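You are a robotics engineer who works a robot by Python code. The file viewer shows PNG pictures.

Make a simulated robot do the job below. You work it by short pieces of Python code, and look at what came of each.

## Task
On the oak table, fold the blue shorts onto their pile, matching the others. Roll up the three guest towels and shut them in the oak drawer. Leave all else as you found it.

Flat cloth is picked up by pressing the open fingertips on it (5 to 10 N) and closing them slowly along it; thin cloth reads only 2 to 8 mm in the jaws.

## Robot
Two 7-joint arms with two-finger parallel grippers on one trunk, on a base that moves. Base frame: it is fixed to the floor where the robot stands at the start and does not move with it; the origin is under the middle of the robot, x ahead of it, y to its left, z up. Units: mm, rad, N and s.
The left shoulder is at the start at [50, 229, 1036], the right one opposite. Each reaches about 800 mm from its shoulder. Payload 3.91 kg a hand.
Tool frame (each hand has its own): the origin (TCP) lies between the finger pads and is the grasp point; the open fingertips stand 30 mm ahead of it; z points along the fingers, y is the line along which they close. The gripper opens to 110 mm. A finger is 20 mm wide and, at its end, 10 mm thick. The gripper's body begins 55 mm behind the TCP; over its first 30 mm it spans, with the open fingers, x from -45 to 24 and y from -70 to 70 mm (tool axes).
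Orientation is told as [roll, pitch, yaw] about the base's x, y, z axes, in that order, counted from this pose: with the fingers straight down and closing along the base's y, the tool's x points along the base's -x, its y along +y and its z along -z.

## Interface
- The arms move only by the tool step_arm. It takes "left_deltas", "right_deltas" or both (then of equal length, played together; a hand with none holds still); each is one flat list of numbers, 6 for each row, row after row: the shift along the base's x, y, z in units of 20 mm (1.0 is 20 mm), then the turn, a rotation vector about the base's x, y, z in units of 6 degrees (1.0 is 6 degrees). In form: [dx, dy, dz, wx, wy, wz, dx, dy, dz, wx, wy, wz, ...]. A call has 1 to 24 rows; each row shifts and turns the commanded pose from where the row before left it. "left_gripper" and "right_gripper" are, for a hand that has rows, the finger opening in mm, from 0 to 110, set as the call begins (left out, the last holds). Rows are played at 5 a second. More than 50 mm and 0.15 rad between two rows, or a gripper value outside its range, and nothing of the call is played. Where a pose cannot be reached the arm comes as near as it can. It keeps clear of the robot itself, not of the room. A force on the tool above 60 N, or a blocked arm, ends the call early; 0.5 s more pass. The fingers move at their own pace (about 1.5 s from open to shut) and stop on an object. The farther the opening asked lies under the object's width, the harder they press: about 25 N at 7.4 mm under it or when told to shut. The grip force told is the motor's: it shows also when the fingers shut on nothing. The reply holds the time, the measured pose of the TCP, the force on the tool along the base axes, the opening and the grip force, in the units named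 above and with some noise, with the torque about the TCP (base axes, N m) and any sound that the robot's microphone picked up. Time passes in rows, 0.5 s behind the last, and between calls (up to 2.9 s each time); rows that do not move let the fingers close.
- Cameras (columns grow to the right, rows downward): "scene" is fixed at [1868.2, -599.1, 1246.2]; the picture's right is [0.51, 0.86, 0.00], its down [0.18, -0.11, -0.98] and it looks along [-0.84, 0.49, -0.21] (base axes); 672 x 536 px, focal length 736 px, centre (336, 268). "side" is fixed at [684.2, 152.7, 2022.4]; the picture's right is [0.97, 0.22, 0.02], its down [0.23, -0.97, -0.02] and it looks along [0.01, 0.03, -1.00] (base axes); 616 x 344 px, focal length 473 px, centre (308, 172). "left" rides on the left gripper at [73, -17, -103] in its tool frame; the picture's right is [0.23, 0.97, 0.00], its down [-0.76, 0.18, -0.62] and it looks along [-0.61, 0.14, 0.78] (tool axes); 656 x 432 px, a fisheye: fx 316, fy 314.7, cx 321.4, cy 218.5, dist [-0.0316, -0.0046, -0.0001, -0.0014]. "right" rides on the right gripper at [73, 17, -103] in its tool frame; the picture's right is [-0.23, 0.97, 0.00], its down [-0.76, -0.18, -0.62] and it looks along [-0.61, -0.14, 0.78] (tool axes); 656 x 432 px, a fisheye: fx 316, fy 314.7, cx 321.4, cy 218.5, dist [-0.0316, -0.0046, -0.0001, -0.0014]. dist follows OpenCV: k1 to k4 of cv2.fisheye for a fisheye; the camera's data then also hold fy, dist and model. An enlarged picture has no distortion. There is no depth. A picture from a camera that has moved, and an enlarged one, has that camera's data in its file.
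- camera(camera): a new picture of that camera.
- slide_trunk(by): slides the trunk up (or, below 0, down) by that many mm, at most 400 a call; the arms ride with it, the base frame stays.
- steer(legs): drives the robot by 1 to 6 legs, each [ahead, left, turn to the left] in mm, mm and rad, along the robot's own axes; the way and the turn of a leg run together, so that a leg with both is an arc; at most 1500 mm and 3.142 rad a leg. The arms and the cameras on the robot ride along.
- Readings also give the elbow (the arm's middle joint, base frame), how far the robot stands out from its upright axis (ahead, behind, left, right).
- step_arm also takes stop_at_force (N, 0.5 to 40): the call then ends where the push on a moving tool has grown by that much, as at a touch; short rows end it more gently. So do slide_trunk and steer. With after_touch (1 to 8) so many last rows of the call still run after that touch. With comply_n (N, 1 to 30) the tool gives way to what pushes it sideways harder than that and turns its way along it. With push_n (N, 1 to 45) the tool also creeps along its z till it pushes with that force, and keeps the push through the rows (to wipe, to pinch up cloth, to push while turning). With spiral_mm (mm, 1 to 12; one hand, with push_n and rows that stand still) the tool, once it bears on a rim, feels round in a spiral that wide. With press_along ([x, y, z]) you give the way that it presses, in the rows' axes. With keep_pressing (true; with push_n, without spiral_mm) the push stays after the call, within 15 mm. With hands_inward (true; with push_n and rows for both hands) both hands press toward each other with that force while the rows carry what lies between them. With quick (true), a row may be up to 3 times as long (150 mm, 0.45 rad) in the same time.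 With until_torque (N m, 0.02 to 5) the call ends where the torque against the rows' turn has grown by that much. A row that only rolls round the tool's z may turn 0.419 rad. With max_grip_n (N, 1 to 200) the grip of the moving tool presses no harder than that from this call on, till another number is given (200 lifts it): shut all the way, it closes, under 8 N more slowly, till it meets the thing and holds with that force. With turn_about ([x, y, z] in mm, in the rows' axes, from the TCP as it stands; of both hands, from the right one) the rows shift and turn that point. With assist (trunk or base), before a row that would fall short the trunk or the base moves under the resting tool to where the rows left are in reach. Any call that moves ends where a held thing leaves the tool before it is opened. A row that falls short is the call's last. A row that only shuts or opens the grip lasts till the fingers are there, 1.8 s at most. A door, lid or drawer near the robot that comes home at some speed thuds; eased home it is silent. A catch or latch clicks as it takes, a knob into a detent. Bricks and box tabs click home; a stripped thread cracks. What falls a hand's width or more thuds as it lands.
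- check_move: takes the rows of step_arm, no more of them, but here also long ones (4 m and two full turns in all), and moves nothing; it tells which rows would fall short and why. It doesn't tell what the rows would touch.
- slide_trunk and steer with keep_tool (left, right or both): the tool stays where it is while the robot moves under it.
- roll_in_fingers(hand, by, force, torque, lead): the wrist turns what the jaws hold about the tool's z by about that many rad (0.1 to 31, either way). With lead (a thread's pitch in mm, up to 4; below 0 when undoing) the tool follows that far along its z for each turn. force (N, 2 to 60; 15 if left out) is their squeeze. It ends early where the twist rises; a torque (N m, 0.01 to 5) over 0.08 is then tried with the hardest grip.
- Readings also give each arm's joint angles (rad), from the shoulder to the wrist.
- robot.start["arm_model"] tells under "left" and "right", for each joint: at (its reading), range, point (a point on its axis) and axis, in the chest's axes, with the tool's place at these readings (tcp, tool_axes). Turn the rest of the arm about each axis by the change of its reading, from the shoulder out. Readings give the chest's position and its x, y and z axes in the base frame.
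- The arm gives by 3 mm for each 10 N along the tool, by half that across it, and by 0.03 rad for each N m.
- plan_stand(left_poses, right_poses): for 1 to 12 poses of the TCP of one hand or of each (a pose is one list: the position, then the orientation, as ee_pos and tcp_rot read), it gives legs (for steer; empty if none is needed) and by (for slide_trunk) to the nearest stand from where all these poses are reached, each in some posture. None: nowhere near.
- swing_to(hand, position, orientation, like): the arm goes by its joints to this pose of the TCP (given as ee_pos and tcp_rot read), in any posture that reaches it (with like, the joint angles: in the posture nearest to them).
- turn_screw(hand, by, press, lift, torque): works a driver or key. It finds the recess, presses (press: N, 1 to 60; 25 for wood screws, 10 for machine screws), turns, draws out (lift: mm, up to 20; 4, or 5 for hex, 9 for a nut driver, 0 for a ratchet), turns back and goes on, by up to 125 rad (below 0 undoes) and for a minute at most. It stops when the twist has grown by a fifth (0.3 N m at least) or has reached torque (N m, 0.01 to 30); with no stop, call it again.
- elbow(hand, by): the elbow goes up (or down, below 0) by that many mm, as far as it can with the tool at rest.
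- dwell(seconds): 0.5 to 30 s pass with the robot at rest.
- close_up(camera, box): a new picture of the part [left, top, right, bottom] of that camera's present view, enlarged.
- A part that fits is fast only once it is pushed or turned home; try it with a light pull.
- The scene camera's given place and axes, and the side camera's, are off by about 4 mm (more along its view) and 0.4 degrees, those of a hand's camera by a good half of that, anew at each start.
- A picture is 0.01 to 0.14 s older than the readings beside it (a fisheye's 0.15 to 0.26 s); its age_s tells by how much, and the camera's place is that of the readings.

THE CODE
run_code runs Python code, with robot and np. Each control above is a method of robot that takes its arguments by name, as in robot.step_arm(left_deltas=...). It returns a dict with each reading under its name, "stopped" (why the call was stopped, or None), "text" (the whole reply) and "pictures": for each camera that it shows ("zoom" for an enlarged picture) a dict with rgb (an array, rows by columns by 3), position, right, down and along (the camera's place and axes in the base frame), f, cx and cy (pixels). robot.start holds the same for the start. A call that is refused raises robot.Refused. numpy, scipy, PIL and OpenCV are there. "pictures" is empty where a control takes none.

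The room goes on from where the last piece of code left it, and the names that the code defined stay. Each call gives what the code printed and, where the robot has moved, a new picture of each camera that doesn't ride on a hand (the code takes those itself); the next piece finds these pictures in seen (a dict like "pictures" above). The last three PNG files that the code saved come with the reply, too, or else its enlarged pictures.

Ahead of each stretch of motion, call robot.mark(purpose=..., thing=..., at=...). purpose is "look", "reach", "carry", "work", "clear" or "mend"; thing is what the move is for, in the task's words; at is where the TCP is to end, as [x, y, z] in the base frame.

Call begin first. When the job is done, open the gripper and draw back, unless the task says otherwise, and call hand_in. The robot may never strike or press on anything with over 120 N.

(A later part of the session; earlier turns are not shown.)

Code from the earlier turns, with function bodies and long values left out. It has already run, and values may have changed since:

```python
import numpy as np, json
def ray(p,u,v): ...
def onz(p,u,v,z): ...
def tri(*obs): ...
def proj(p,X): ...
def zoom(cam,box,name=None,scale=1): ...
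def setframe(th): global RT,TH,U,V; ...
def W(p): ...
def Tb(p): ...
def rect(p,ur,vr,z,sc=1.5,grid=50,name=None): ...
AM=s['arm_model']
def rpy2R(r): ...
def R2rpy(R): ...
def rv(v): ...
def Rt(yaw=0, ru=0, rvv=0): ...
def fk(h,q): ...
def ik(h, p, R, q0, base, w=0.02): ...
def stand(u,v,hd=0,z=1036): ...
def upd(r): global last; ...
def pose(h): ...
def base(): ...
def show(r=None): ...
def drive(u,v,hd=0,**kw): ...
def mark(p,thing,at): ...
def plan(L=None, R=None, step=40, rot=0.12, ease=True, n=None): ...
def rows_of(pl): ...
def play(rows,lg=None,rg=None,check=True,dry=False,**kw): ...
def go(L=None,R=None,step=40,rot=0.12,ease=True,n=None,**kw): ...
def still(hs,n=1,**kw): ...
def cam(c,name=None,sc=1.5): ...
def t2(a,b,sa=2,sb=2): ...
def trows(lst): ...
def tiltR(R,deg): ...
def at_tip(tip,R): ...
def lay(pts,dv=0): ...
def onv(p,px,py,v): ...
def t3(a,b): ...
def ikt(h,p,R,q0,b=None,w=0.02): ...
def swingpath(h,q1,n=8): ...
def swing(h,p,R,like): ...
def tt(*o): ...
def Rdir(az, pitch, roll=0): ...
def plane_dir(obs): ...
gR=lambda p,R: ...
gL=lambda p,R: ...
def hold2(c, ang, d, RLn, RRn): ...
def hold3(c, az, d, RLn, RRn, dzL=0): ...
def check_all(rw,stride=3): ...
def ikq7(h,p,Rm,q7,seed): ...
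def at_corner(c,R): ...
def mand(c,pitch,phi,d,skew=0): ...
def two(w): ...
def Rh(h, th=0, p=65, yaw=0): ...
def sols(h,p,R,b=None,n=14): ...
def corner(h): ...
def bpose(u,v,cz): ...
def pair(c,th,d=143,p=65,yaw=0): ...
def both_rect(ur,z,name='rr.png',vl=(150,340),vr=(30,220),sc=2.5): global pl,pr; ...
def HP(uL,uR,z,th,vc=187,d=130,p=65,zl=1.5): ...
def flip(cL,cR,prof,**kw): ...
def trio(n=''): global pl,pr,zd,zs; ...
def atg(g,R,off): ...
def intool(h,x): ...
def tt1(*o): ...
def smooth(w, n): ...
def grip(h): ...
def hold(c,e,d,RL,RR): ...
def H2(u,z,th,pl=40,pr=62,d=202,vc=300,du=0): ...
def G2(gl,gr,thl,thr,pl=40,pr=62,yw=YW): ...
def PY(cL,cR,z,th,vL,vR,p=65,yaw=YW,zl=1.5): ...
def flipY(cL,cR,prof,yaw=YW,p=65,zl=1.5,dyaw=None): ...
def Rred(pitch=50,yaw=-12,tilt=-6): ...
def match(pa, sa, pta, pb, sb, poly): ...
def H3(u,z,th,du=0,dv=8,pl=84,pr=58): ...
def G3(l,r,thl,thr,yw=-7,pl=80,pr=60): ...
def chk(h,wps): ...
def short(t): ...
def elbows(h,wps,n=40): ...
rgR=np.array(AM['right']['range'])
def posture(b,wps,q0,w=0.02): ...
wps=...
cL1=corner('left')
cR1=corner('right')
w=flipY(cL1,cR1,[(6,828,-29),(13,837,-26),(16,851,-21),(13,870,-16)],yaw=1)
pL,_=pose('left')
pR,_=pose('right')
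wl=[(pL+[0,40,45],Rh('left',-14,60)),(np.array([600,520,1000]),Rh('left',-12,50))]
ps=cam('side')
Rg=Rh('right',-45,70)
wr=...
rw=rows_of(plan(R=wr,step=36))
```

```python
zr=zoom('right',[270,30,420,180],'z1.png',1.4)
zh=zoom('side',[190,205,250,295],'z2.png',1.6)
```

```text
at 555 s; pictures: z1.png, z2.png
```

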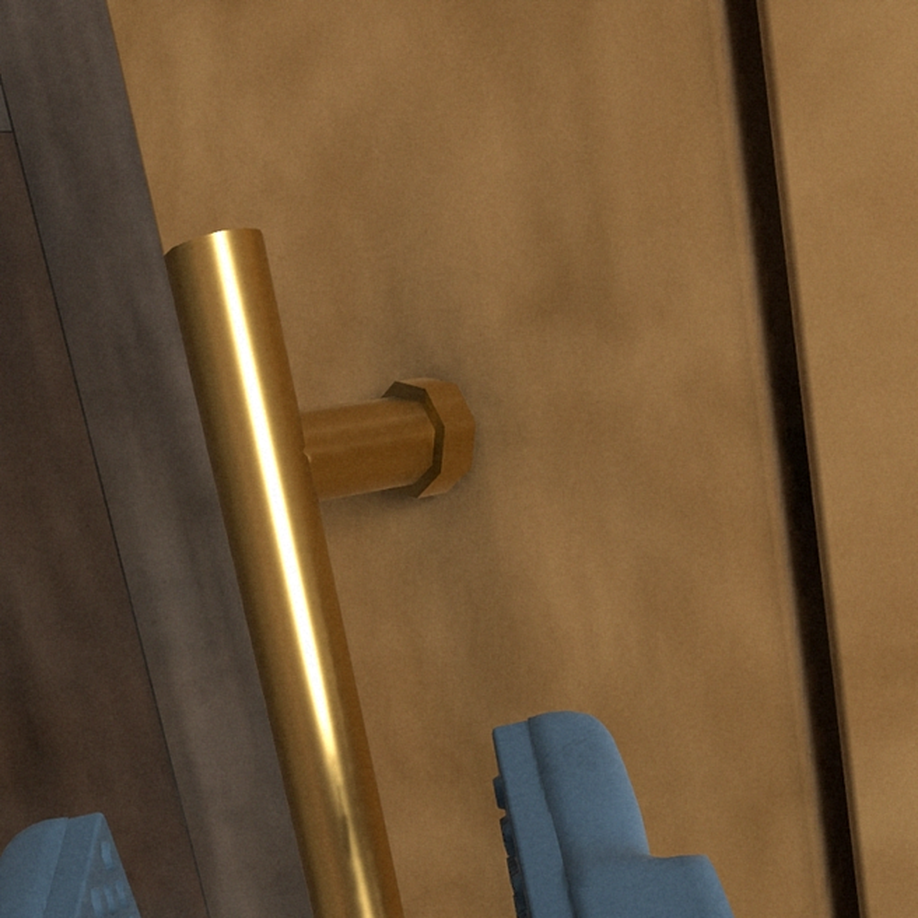

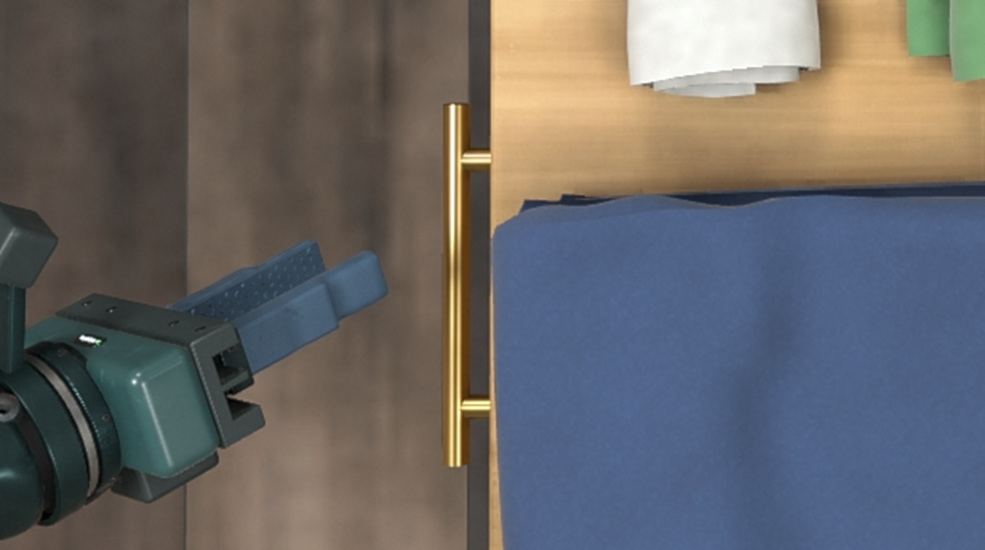

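```python
p,Rm=pose('right');Rt_=RT.T@Rm
tipc=p+Rt_@np.array([10,18,30]);print('tip corner (upper finger, +x)',tipc.round(1),(proj(zh,W(tipc))[0]*1.6).round(0))
tipc=p+Rt_@np.array([10,-18,30]);print('tip corner (lower finger, +x)',tipc.round(1),(proj(zh,W(tipc))[0]*1.6).round(0))
tipc=p+Rt_@np.array([-10,18,30]);print('tip corner (upper finger, -x)',tipc.round(1),(proj(zh,W(tipc))[0]*1.6).round(0))
E,e=tt1((zr,1.4,213,248),(zh,1.6,456,104));print('bar end',E.round(1),e)
for du in (0,6):
    pass
# rays of the hand camera: bar axis, post foot, gap line, lower edge of the front
def at_u(px,u):
    o,d=ray(zr,px[0]/1.4,px[1]/1.4);o=Tb(o);d=Tb(d);return (o+d*(u-o[0])/d[0]).round(1)
for u in (464,468,472,476): print(u,'bar',at_u((213,248),u),at_u((350,900),u))
for u in (495,500,505,510): print(u,'foot',at_u((430,438),u),'gap',at_u((785,430),u),'bottom',at_u((135,130),u))
print([Tb(onz(zh,456/1.6,y/1.6,717)).round(1) for y in (104,158,406,466)],Tb(onz(zh,491/1.6,100/1.6,797)).round(1))
print('bar dia',np.linalg.norm(onz(zh,443/1.6,200/1.6,717)-onz(zh,469/1.6,200/1.6,717)))
```

```text
tip corner (upper finger, +x) [ 442.2 -170.3  774.6] [375. 250.]
tip corner (lower finger, +x) [ 416.9 -170.3  749.1] [329. 242.]
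tip corner (upper finger, -x) [ 447.1 -189.   769.8] [388. 292.]
bar end [ 467.3 -113.4  720.7] [1.0, 1.0]
464 bar [ 464.  -115.5  725. ] [ 464.  -193.   724.6]
468 bar [ 468.  -114.2  720.2] [ 468.  -194.1  719.8]
472 bar [ 472.  -112.9  715.4] [ 472.  -195.3  714.9]
476 bar [ 476.  -111.5  710.5] [ 476.  -196.4  710.1]
495 foot [ 495.  -138.9  723.4] gap [ 495.  -149.5  775.8] bottom [495.  -86.2 675.9]
500 foot [ 500.  -138.3  718.5] gap [ 500.  -149.3  772.6] bottom [500.  -83.9 669.5]
505 foot [ 505.  -137.7  713.6] gap [ 505.  -149.1  769.3] bottom [505.  -81.7 663.1]
510 foot [ 510.  -137.1  708.7] gap [ 510.  -148.8  766.1] bottom [510.  -79.4 656.7]
[array([ 466.3, -112.8,  717. ]), array([ 466.3, -137. ,  717. ]), array([ 466.6, -247.8,  717. ]), array([ 466.7, -274.6,  717. ])] [ 495.4 -104.6  797. ]
bar dia 11.628229676391175
at 555 s; pictures: none, as the robot has not moved
```

```python
BAR=np.array([467.3,-193,720.7]);GB=np.array([0,0,18.])
g=atg(BAR,Rg,GB);print(g[0])
for th1 in (-45,-25,-10):
    print(th1,short(chk('right',[g,atg(BAR+[-100,0,0],Rh('right',(-45+th1)/2,70),GB),atg(BAR+[-200,0,0],Rh('right',th1,70),GB),atg(BAR+[-330,0,0],Rh('right',th1,70),GB)])))
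mark('reach','oak drawer',g[0])
zz=(RT.T@Rg)[:,2]
go(R=[(g[0]-26*zz,Rg),g],step=14,rg=25,stop_at_force=6);show()
z=zoom('right',[230,60,430,260],'z1.png',1.3)
```

```text
[ 455.34 -199.16  732.66]
-45 4 joint 2, 7 at its end (1 is 
-25 OK
-10 OK
L [490.8 521.  999.5] z [ 0.16 -0.64 -0.75] y [-0.98 -0.   -0.21] F [-0.5  0.2  0.4] w 47.6 g 0.1 q [ 1.61  1.47 -1.53  2.18 -1.08  1.06 -1.03]
R [ 455.7 -198.5  733.4] z [ 0.66  0.34 -0.67] y [0.71 0.   0.7 ] F [ 0.4 -0.1  0.1] w 25.1 g 0.0 q [ 2.62  2.52 -2.56  1.65 -1.62  1.03 -2.37]
base [118.  287.7] 0.1 chest z 1119.2 t 558.5 stopped None
  >> right joints allow a turn about the tool's z of: [5.236, -0.524] | stops so far: 1
at 559 s; pictures: scene, side, z1.png
```

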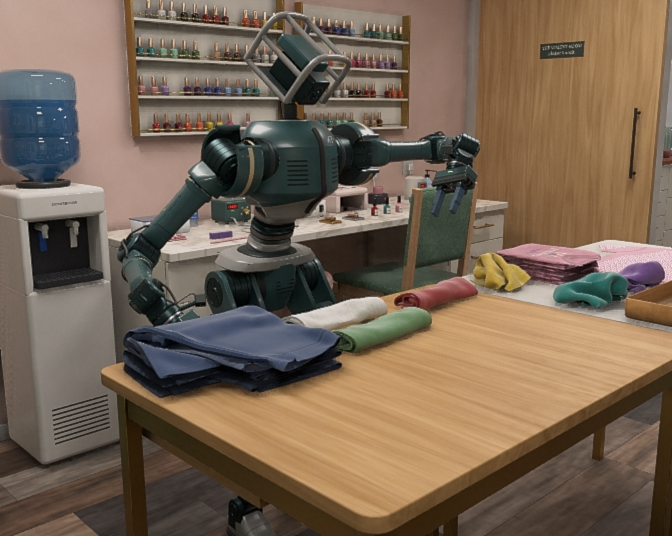

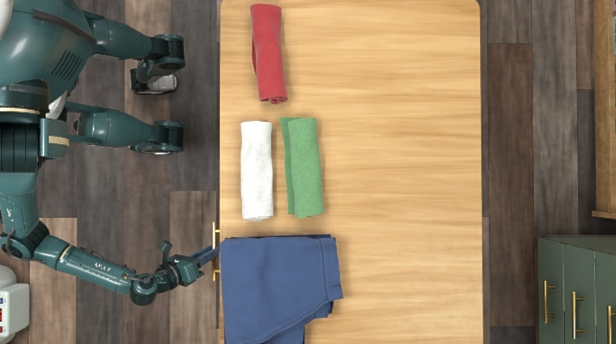

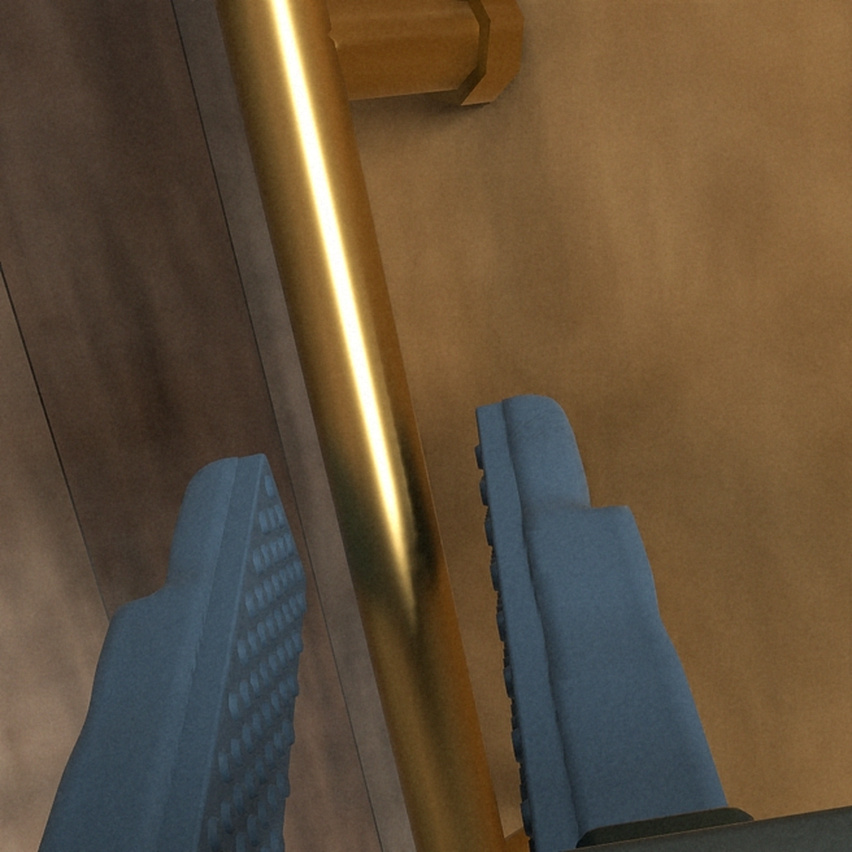

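```python
still(['right'],3,rg=0);show()
w=[atg(BAR+[-50,0,0],Rh('right',-40,70),GB)]
mark('work','oak drawer',BAR+[-300,0,0])
go(R=w,step=10,stop_at_force=28);show()
pr=cam('right','r.png')
```

```text
L [490.8 520.8 999.7] z [ 0.16 -0.64 -0.75] y [-0.98 -0.   -0.21] F [-0.5 -0.1  0.3] w 47.6 g 0.0 q [ 1.62  1.47 -1.53  2.18 -1.08  1.06 -1.03]
R [ 454.9 -198.4  733. ] z [ 0.66  0.35 -0.67] y [0.71 0.   0.7 ] F [-2.1  0.6  0.1] w 12.2 g 25.2 q [ 2.62  2.52 -2.56  1.65 -1.63  1.03 -2.37]
base [118.  287.7] 0.1 chest z 1119.2 t 559.7 stopped None
  >> right joints allow a turn about the tool's z of: [5.236, -0.524] | stops so far: 1
L [490.9 521.1 999.5] z [ 0.16 -0.64 -0.75] y [-0.98 -0.   -0.21] F [-0.5 -0.1  0. ] w 47.6 g 0.2 q [ 1.61  1.47 -1.53  2.18 -1.08  1.06 -1.03]
R [ 409.  -198.6  734.5] z [ 0.62  0.34 -0.71] y [0.76 0.   0.66] F [2.6 2.3 0.1] w 12.2 g 24.9 q [ 2.37  2.43 -2.54  1.73 -1.48  0.91 -2.36]
base [118.  287.7] 0.1 chest z 1119.5 t 562.1 stopped None
  >> right joints allow a turn about the tool's z of: [5.236, -0.524] | stops so far: 1
at 562 s; pictures: scene, side, r.png
```

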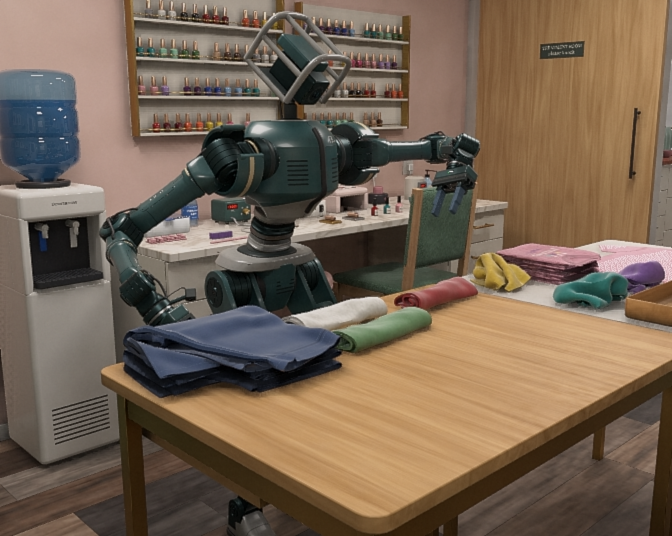

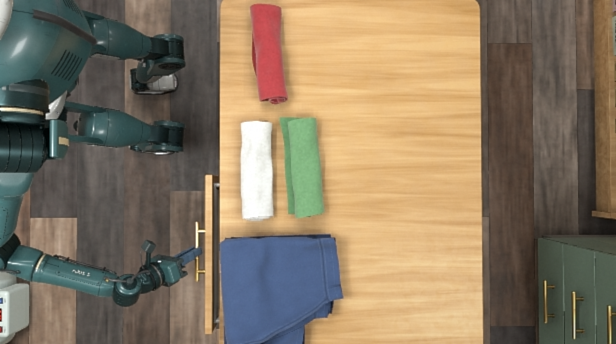

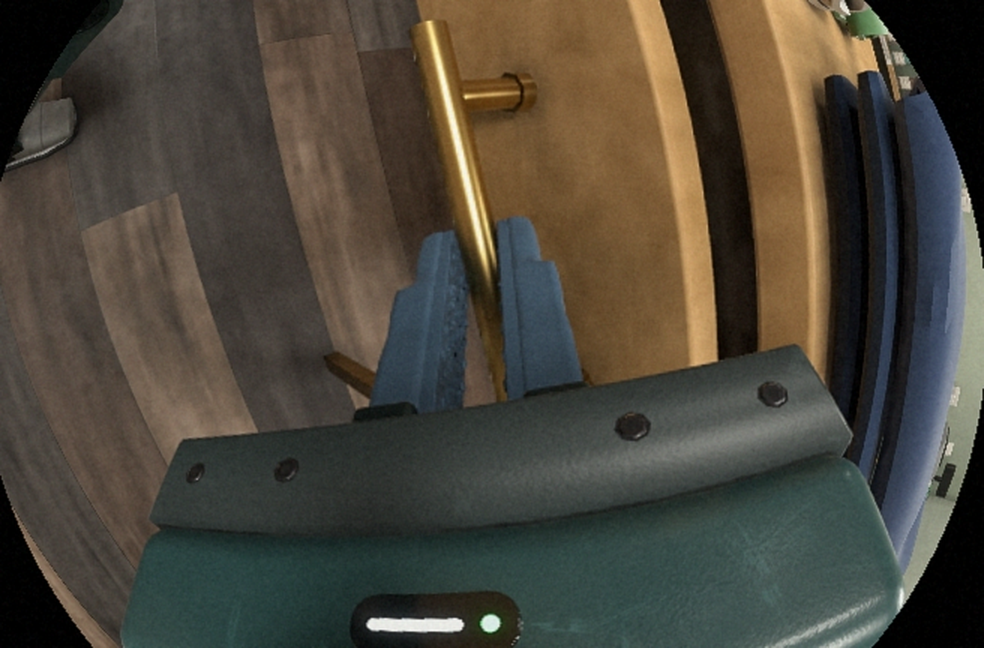

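```python
w=[atg(BAR+[-160,0,0],Rh('right',-28,70),GB)]
go(R=w,step=18);show()
pr=cam('right','r.png')
ps=cam('side');rect(ps,(150,700),(-430,100),700,1.7,50,'s.png')
```

```text
L [490.8 521.4 999.5] z [ 0.16 -0.64 -0.75] y [-0.98 -0.   -0.21] F [-0.3 -0.   0.3] w 47.6 g 0.1 q [ 1.61  1.47 -1.53  2.18 -1.08  1.06 -1.03]
R [ 300.2 -199.1  738.7] z [ 0.45  0.34 -0.83] y [ 0.88 -0.    0.48] F [1.1 2.7 7.8] w 12.2 g 24.4 q [ 1.86  2.35 -2.39  1.86 -1.31  0.82 -2.37]
base [118.  287.7] 0.1 chest z 1121.0 t 564.0 stopped None
  >> right joints allow a turn about the tool's z of: [6.283, -0.698] | stops so far: 1
at 564 s; pictures: scene, side, r.png, s.png
```

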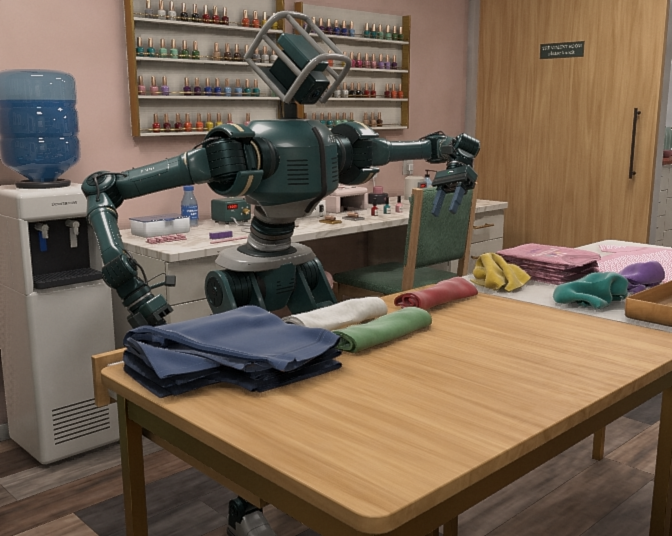

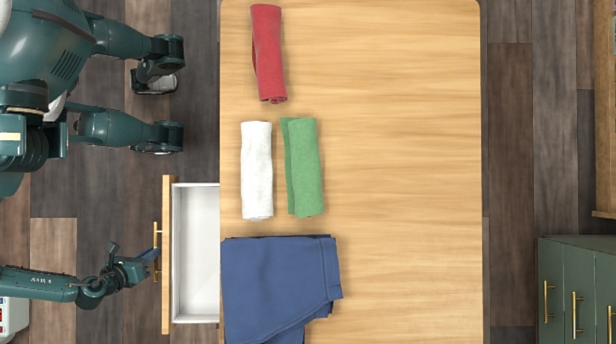

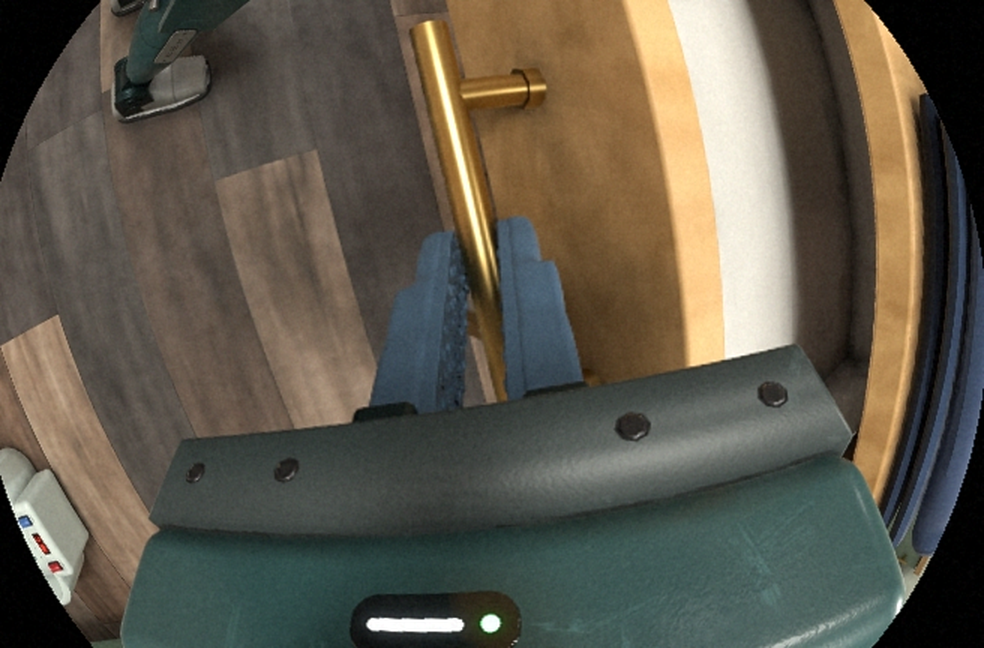

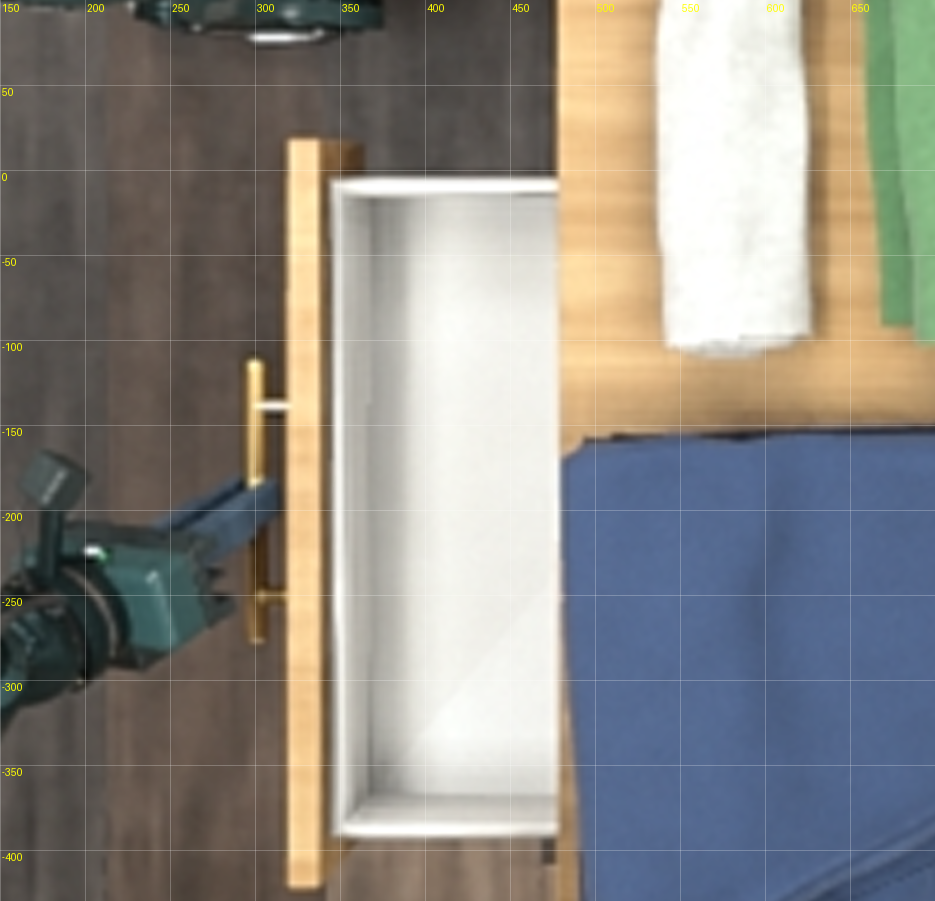

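```python
zr=zoom('right',[440,20,640,280],'z1.png',1.4)
zh=zoom('side',[150,165,240,340],'z2.png',2.0)
```

```text
at 564 s; pictures: z1.png, z2.png
```

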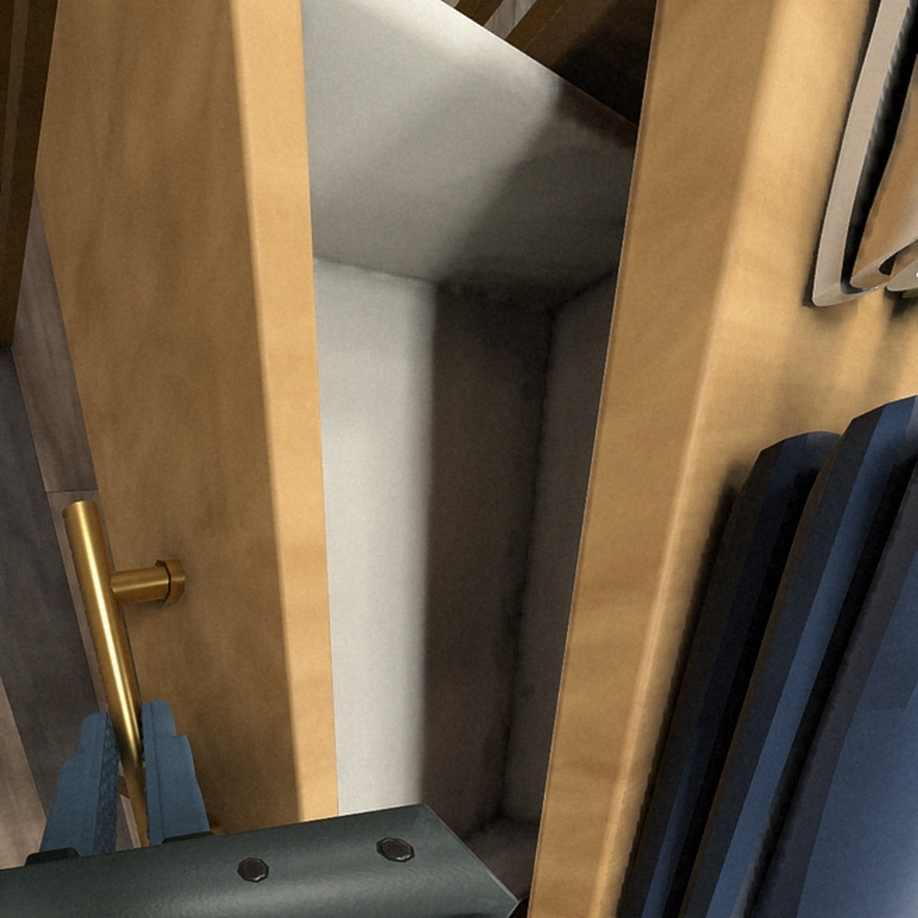

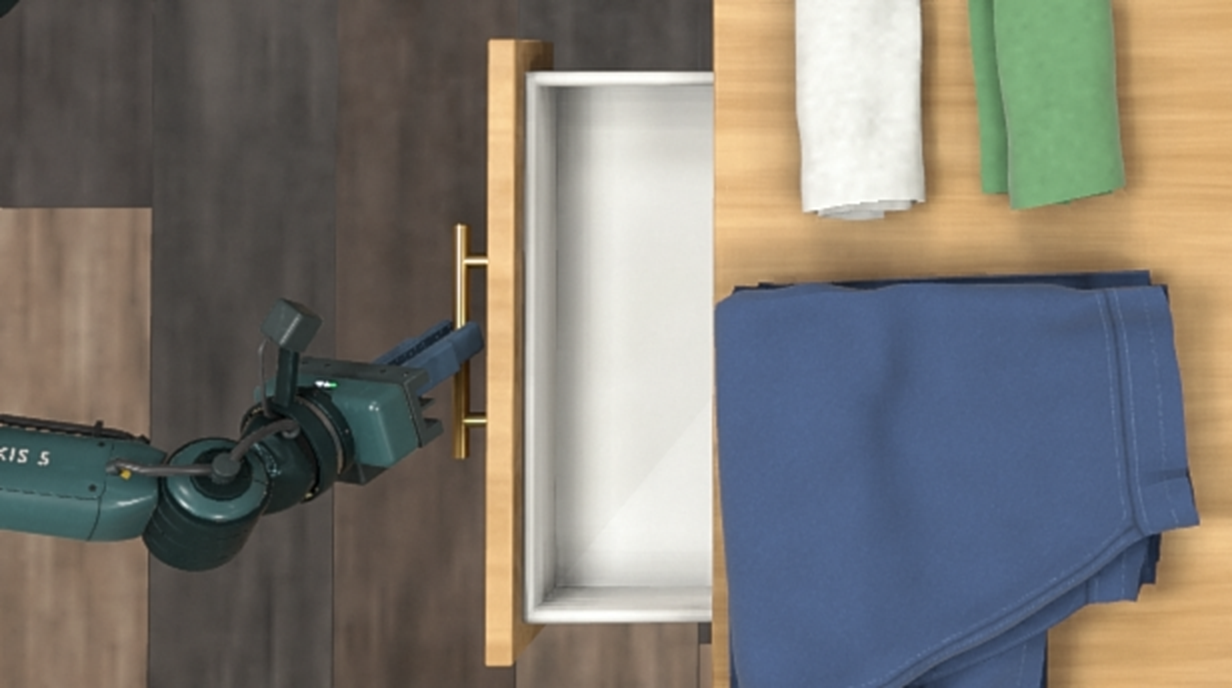

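```python
for zf in (660,670,680,690):
    print(zf,'back corners',Tb(onz(zr,552/1.4,312/1.4,zf)).round(0),Tb(onz(zr,503/1.4,818/1.4,zf)).round(0),'left junction',Tb(onz(zr,316/1.4,257/1.4,zf)).round(0),'| side: front corners',Tb(onz(zh,556/2,90/2,zf)).round(0),Tb(onz(zh,557/2,586/2,zf)).round(0))
for zt in (740,750,760,772):
    print(zt,'left wall top inner',Tb(onz(zr,560/1.4,78/1.4,zt)).round(0),'side rim inner',Tb(onz(zh,534/2,85/2,zt)).round(0),Tb(onz(zh,534/2,609/2,zt)).round(0),'front panel',Tb(onz(zh,488/2,40/2,zt)).round(0),Tb(onz(zh,514/2,665/2,zt)).round(0))
```

```text
660 back corners [739.  13. 660.] [ 744. -406.  660.] left junction [498.  16. 660.] | side: front corners [358. -19. 660.] [ 360. -379.  660.]
670 back corners [714.   4. 670.] [ 719. -394.  670.] left junction [486.   7. 670.] | side: front corners [360. -19. 670.] [ 363. -376.  670.]
680 back corners [689.  -5. 680.] [ 694. -381.  680.] left junction [473.  -3. 680.] | side: front corners [363. -19. 680.] [ 365. -373.  680.]
690 back corners [664. -14. 690.] [ 669. -369.  690.] left junction [461. -12. 690.] | side: front corners [366. -19. 690.] [ 368. -371.  690.]
740 left wall top inner [529.   5. 740.] side rim inner [363. -15. 740.] [ 365. -372.  740.] front panel [331.  16. 740.] [ 351. -410.  740.]
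750 left wall top inner [505. -10. 750.] side rim inner [366. -15. 750.] [ 367. -370.  750.] front panel [334.  16. 750.] [ 354. -407.  750.]
760 left wall top inner [481. -25. 760.] side rim inner [368. -15. 760.] [ 370. -367.  760.] front panel [337.  15. 760.] [ 357. -404.  760.]
772 left wall top inner [453. -43. 772.] side rim inner [371. -15. 772.] [ 373. -363.  772.] front panel [341.  15. 772.] [ 360. -400.  772.]
at 564 s; pictures: none, as the robot has not moved
```

```python
w=[atg(BAR+[-215,0.5,3],Rh('right',-25,70),GB),atg(BAR+[-285,1,4],Rh('right',-22,70),GB)]
go(R=w,step=8,stop_at_force=9,ease=False);show()
p,Rm=pose('right');print('bar',p+(RT.T@Rm)@GB)
ps=cam('side');rect(ps,(100,700),(-430,100),700,1.6,50,'s.png')
```

```text
L [490.8 520.9 999.8] z [ 0.16 -0.64 -0.75] y [-0.98 -0.   -0.21] F [-0.5  0.1  0.2] w 47.6 g 0.0 q [ 1.62  1.47 -1.53  2.18 -1.08  1.06 -1.03]
R [ 210.4 -199.2  740.4] z [ 0.38  0.34 -0.86] y [0.92 0.   0.4 ] F [ 0.5  0.7 -0.3] w 12.2 g 25.3 q [ 1.57  2.43 -2.34  1.89 -1.14  0.77 -2.58]
base [117.9 287.8] 0.1 chest z 1118.9 t 568.6 stopped stopped in row 13 (right hand): the force on the tool changed by as much as was asked; the commanded pose now lies on the row's line, as far along as the tool got
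  >> right joints allow a turn about the tool's z of: [6.283, -0.524] | stops so far: 1 | stopped in row 13 (right hand): the force on the tool changed by as much as was asked; the commanded pose now lies on the row's line, as far along as the tool got
bar [ 217.19 -193.02  724.89]
at 569 s; pictures: scene, side, s.png
```

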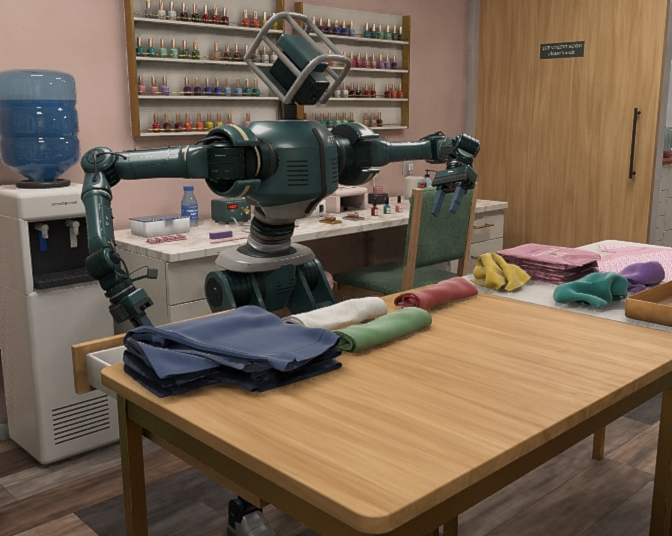

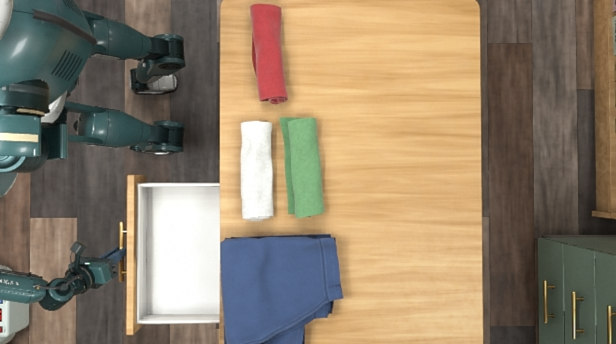

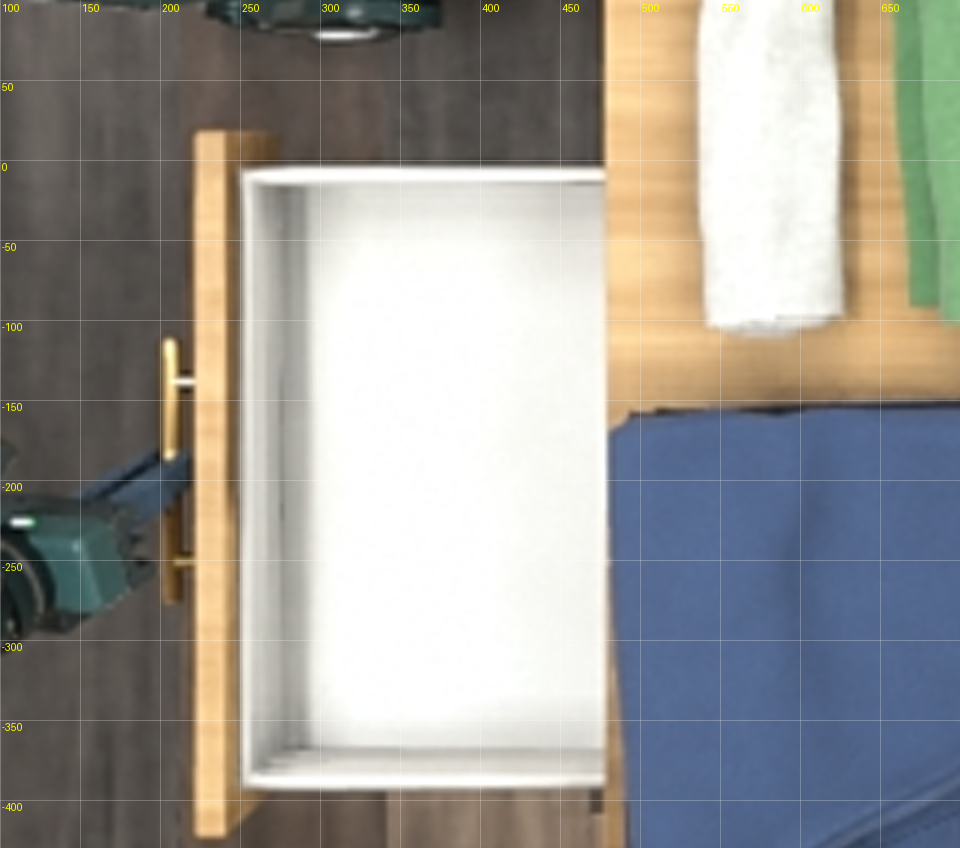

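```python
p,Rm=pose('right')
go(R=[(p+[-35,0,0],Rm)],step=4,stop_at_force=8,ease=False);show()
p,Rm=pose('right');print('bar',p+(RT.T@Rm)@GB)
```

```text
L [490.9 520.9 999.6] z [ 0.16 -0.64 -0.75] y [-0.98 -0.   -0.21] F [-0.6  0.4 -0.1] w 47.6 g 0.1 q [ 1.62  1.47 -1.53  2.18 -1.08  1.06 -1.03]
R [ 210.2 -199.1  740.3] z [ 0.38  0.34 -0.86] y [0.91 0.   0.41] F [ 1.6  0.1 -0.6] w 12.2 g 24.5 q [ 1.58  2.44 -2.34  1.89 -1.13  0.78 -2.6 ]
base [117.9 287.8] 0.1 chest z 1119.0 t 569.7 stopped stopped in row 3 (right hand): the force on the tool changed by as much as was asked; the commanded pose now lies on the row's line, as far along as the tool got
  >> right joints allow a turn about the tool's z of: [6.283, -0.524] | stops so far: 1 | stopped in row 3 (right hand): the force on the tool changed by as much as was asked; the commanded pose now lies on the row's line, as far along as the tool got
bar [ 217.11 -192.98  724.84]
at 570 s; pictures: scene, side
```

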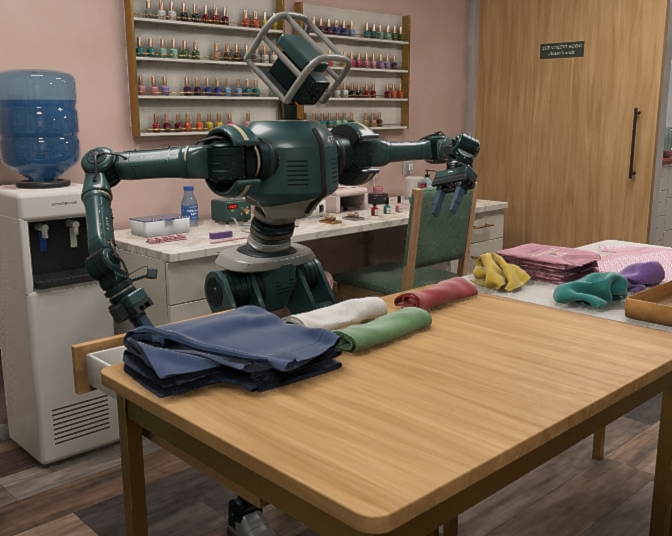

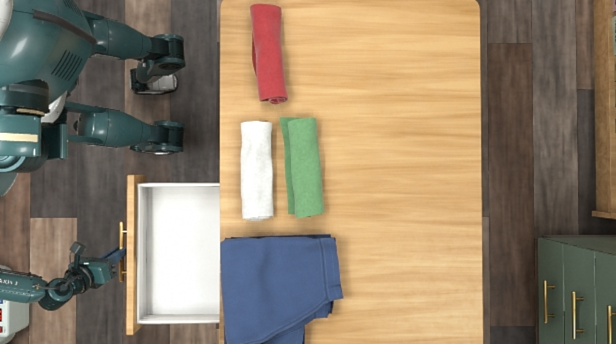

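```python
p,Rm=pose('right');zz=(RT.T@Rm)[:,2]
RV=Rh('right',0,90,3)
wr=[(p-16*zz,Rm),(p-60*zz+[0,0,10],Rm)]
wr2=[(np.array([260,-200,880]),Rh('right',-12,76)),(np.array([500,-100,950]),Rh('right',-4,86)),(np.array([690,15,940]),RV),(np.array([712,28,895]),RV)]
print(short(chk('right',wr+wr2)))
mark('clear','oak drawer',wr[-1][0])
still(['right'],1,rg=26)
go(R=wr,step=22,ease=False)
mark('reach','green towel',[712,28,830])
rw=rows_of(plan(R=wr2,step=44));print(len(rw['right']))
play(rw,rg=100);show()
pr=cam('right','r.png');rect(pr,(540,820),(-130,200),812,3,20,'rr.png')
```

```text
OK
17
L [490.8 520.8 999.6] z [ 0.16 -0.64 -0.75] y [-0.98 -0.   -0.21] F [-0.5  0.   0.2] w 47.6 g 0.1 q [ 1.6   1.47 -1.52  2.18 -1.08  1.06 -1.03]
R [712.2  27.6 894.5] z [ 0.  0. -1.] y [1.   0.05 0.  ] F [-1.8  0.6 -0.1] w 99.8 g 0.0 q [ 1.27  0.54 -1.1   1.08 -1.95  1.72 -1.17]
base [118.  287.7] 0.1 chest z 1119.9 t 575.8 stopped None
  >> right joints allow a turn about the tool's z of: [4.363, -1.745] | stops so far: 1
at 576 s; pictures: scene, side, r.png, rr.png
```

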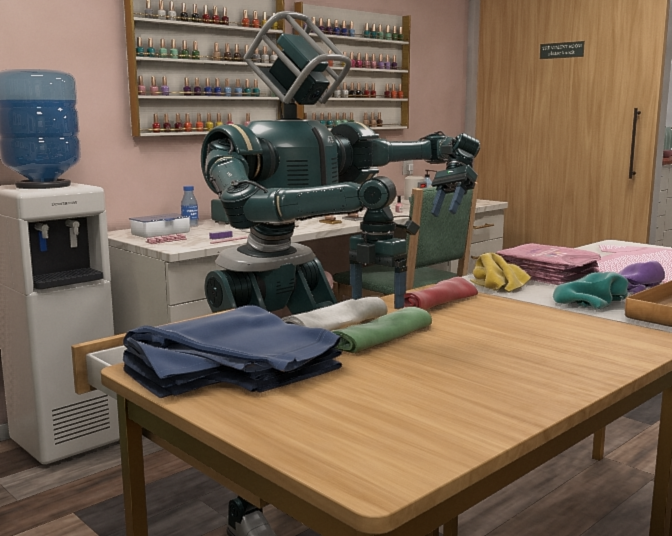

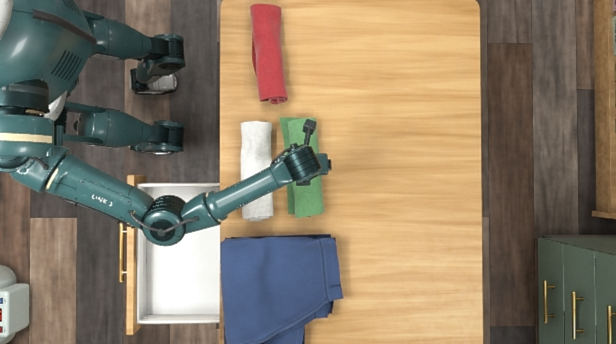

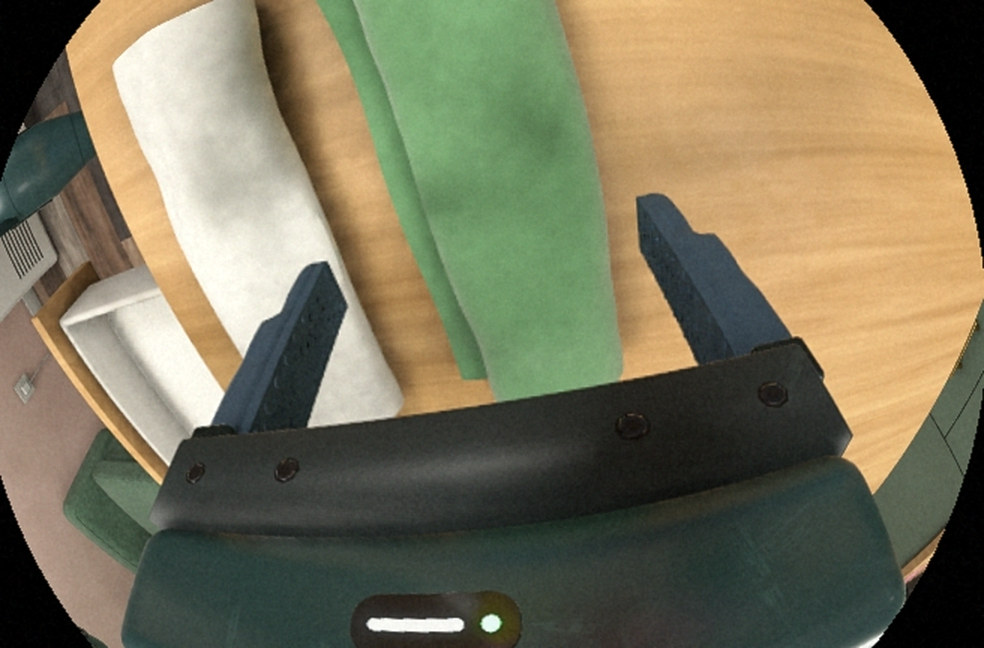

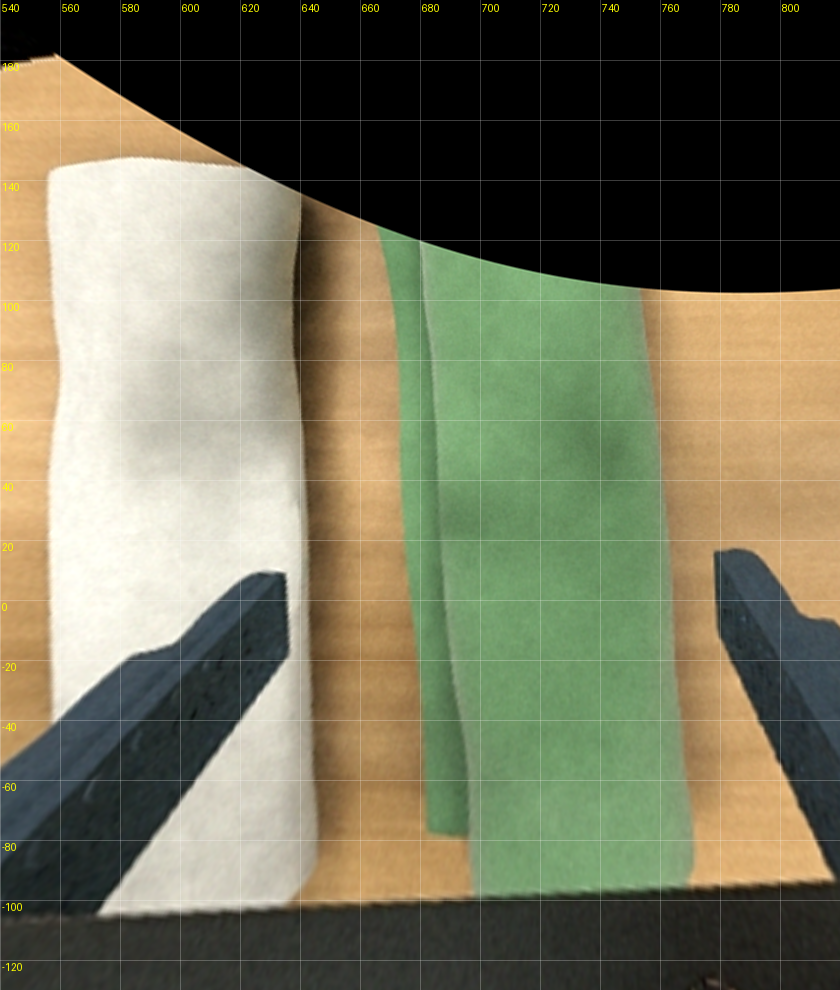

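```python
RV=Rh('right',0,90,4.5)
go(R=[(np.array([715,30,850]),RV)],step=25,ease=False)
go(R=[(np.array([715,30,827.5]),RV)],step=7,stop_at_force=3);show()
```

```text
L [490.7 520.9 999.7] z [ 0.16 -0.64 -0.75] y [-0.98 -0.   -0.21] F [-0.5  0.1 -0.1] w 47.6 g 0.1 q [ 1.6   1.47 -1.52  2.18 -1.08  1.06 -1.03]
R [714.7  29.8 827.6] z [-0. -0. -1.] y [ 1.    0.08 -0.  ] F [0.  0.  0.5] w 99.8 g 0.1 q [ 1.19  0.5  -1.14  0.98 -1.98  1.58 -1.23]
base [118.  287.7] 0.1 chest z 1119.9 t 578.2 stopped None
  >> right joints allow a turn about the tool's z of: [4.538, -1.745] | stops so far: 1
at 578 s; pictures: scene, side
```

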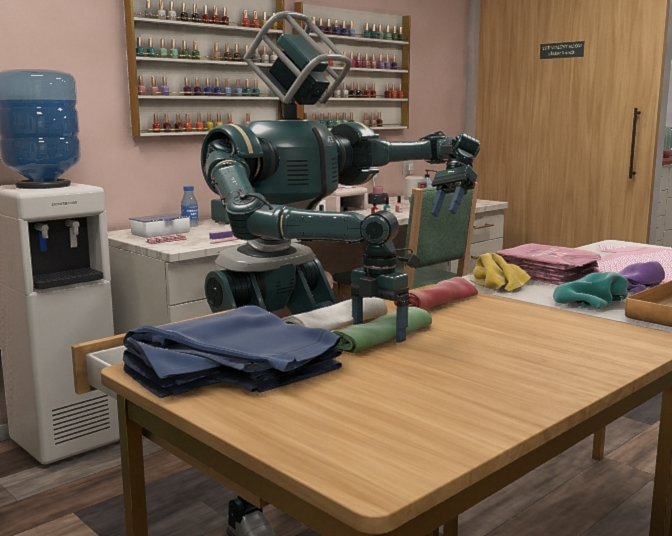

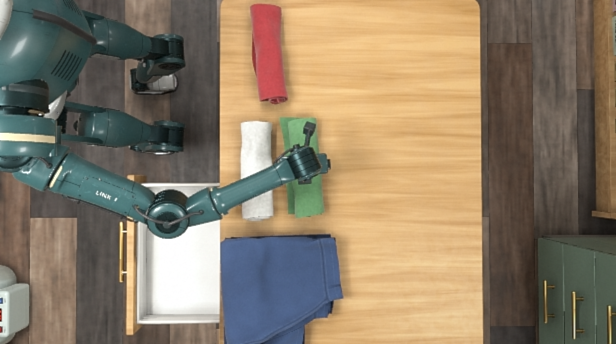

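```python
still(['right'],2,rg=56);show()
zr=zoom('right',[200,0,460,260],'z1.png',1.4)
z=zoom('scene',[320,280,450,380],'z.png',1.4)
```

```text
L [490.8 520.9 999.6] z [ 0.16 -0.64 -0.75] y [-0.98 -0.   -0.21] F [-0.4  0.2  0.1] w 47.6 g 0.1 q [ 1.6   1.47 -1.52  2.18 -1.08  1.06 -1.03]
R [715.1  29.4 827.7] z [-0. -0. -1.] y [ 1.    0.08 -0.  ] F [0.4 0.2 0.3] w 55.4 g 0.9 q [ 1.19  0.5  -1.14  0.98 -1.98  1.58 -1.24]
base [118.  287.7] 0.1 chest z 1119.9 t 579.7 stopped None
  >> right joints allow a turn about the tool's z of: [4.538, -1.745] | stops so far: 1
at 580 s; pictures: scene, side, z1.png, z.png
```

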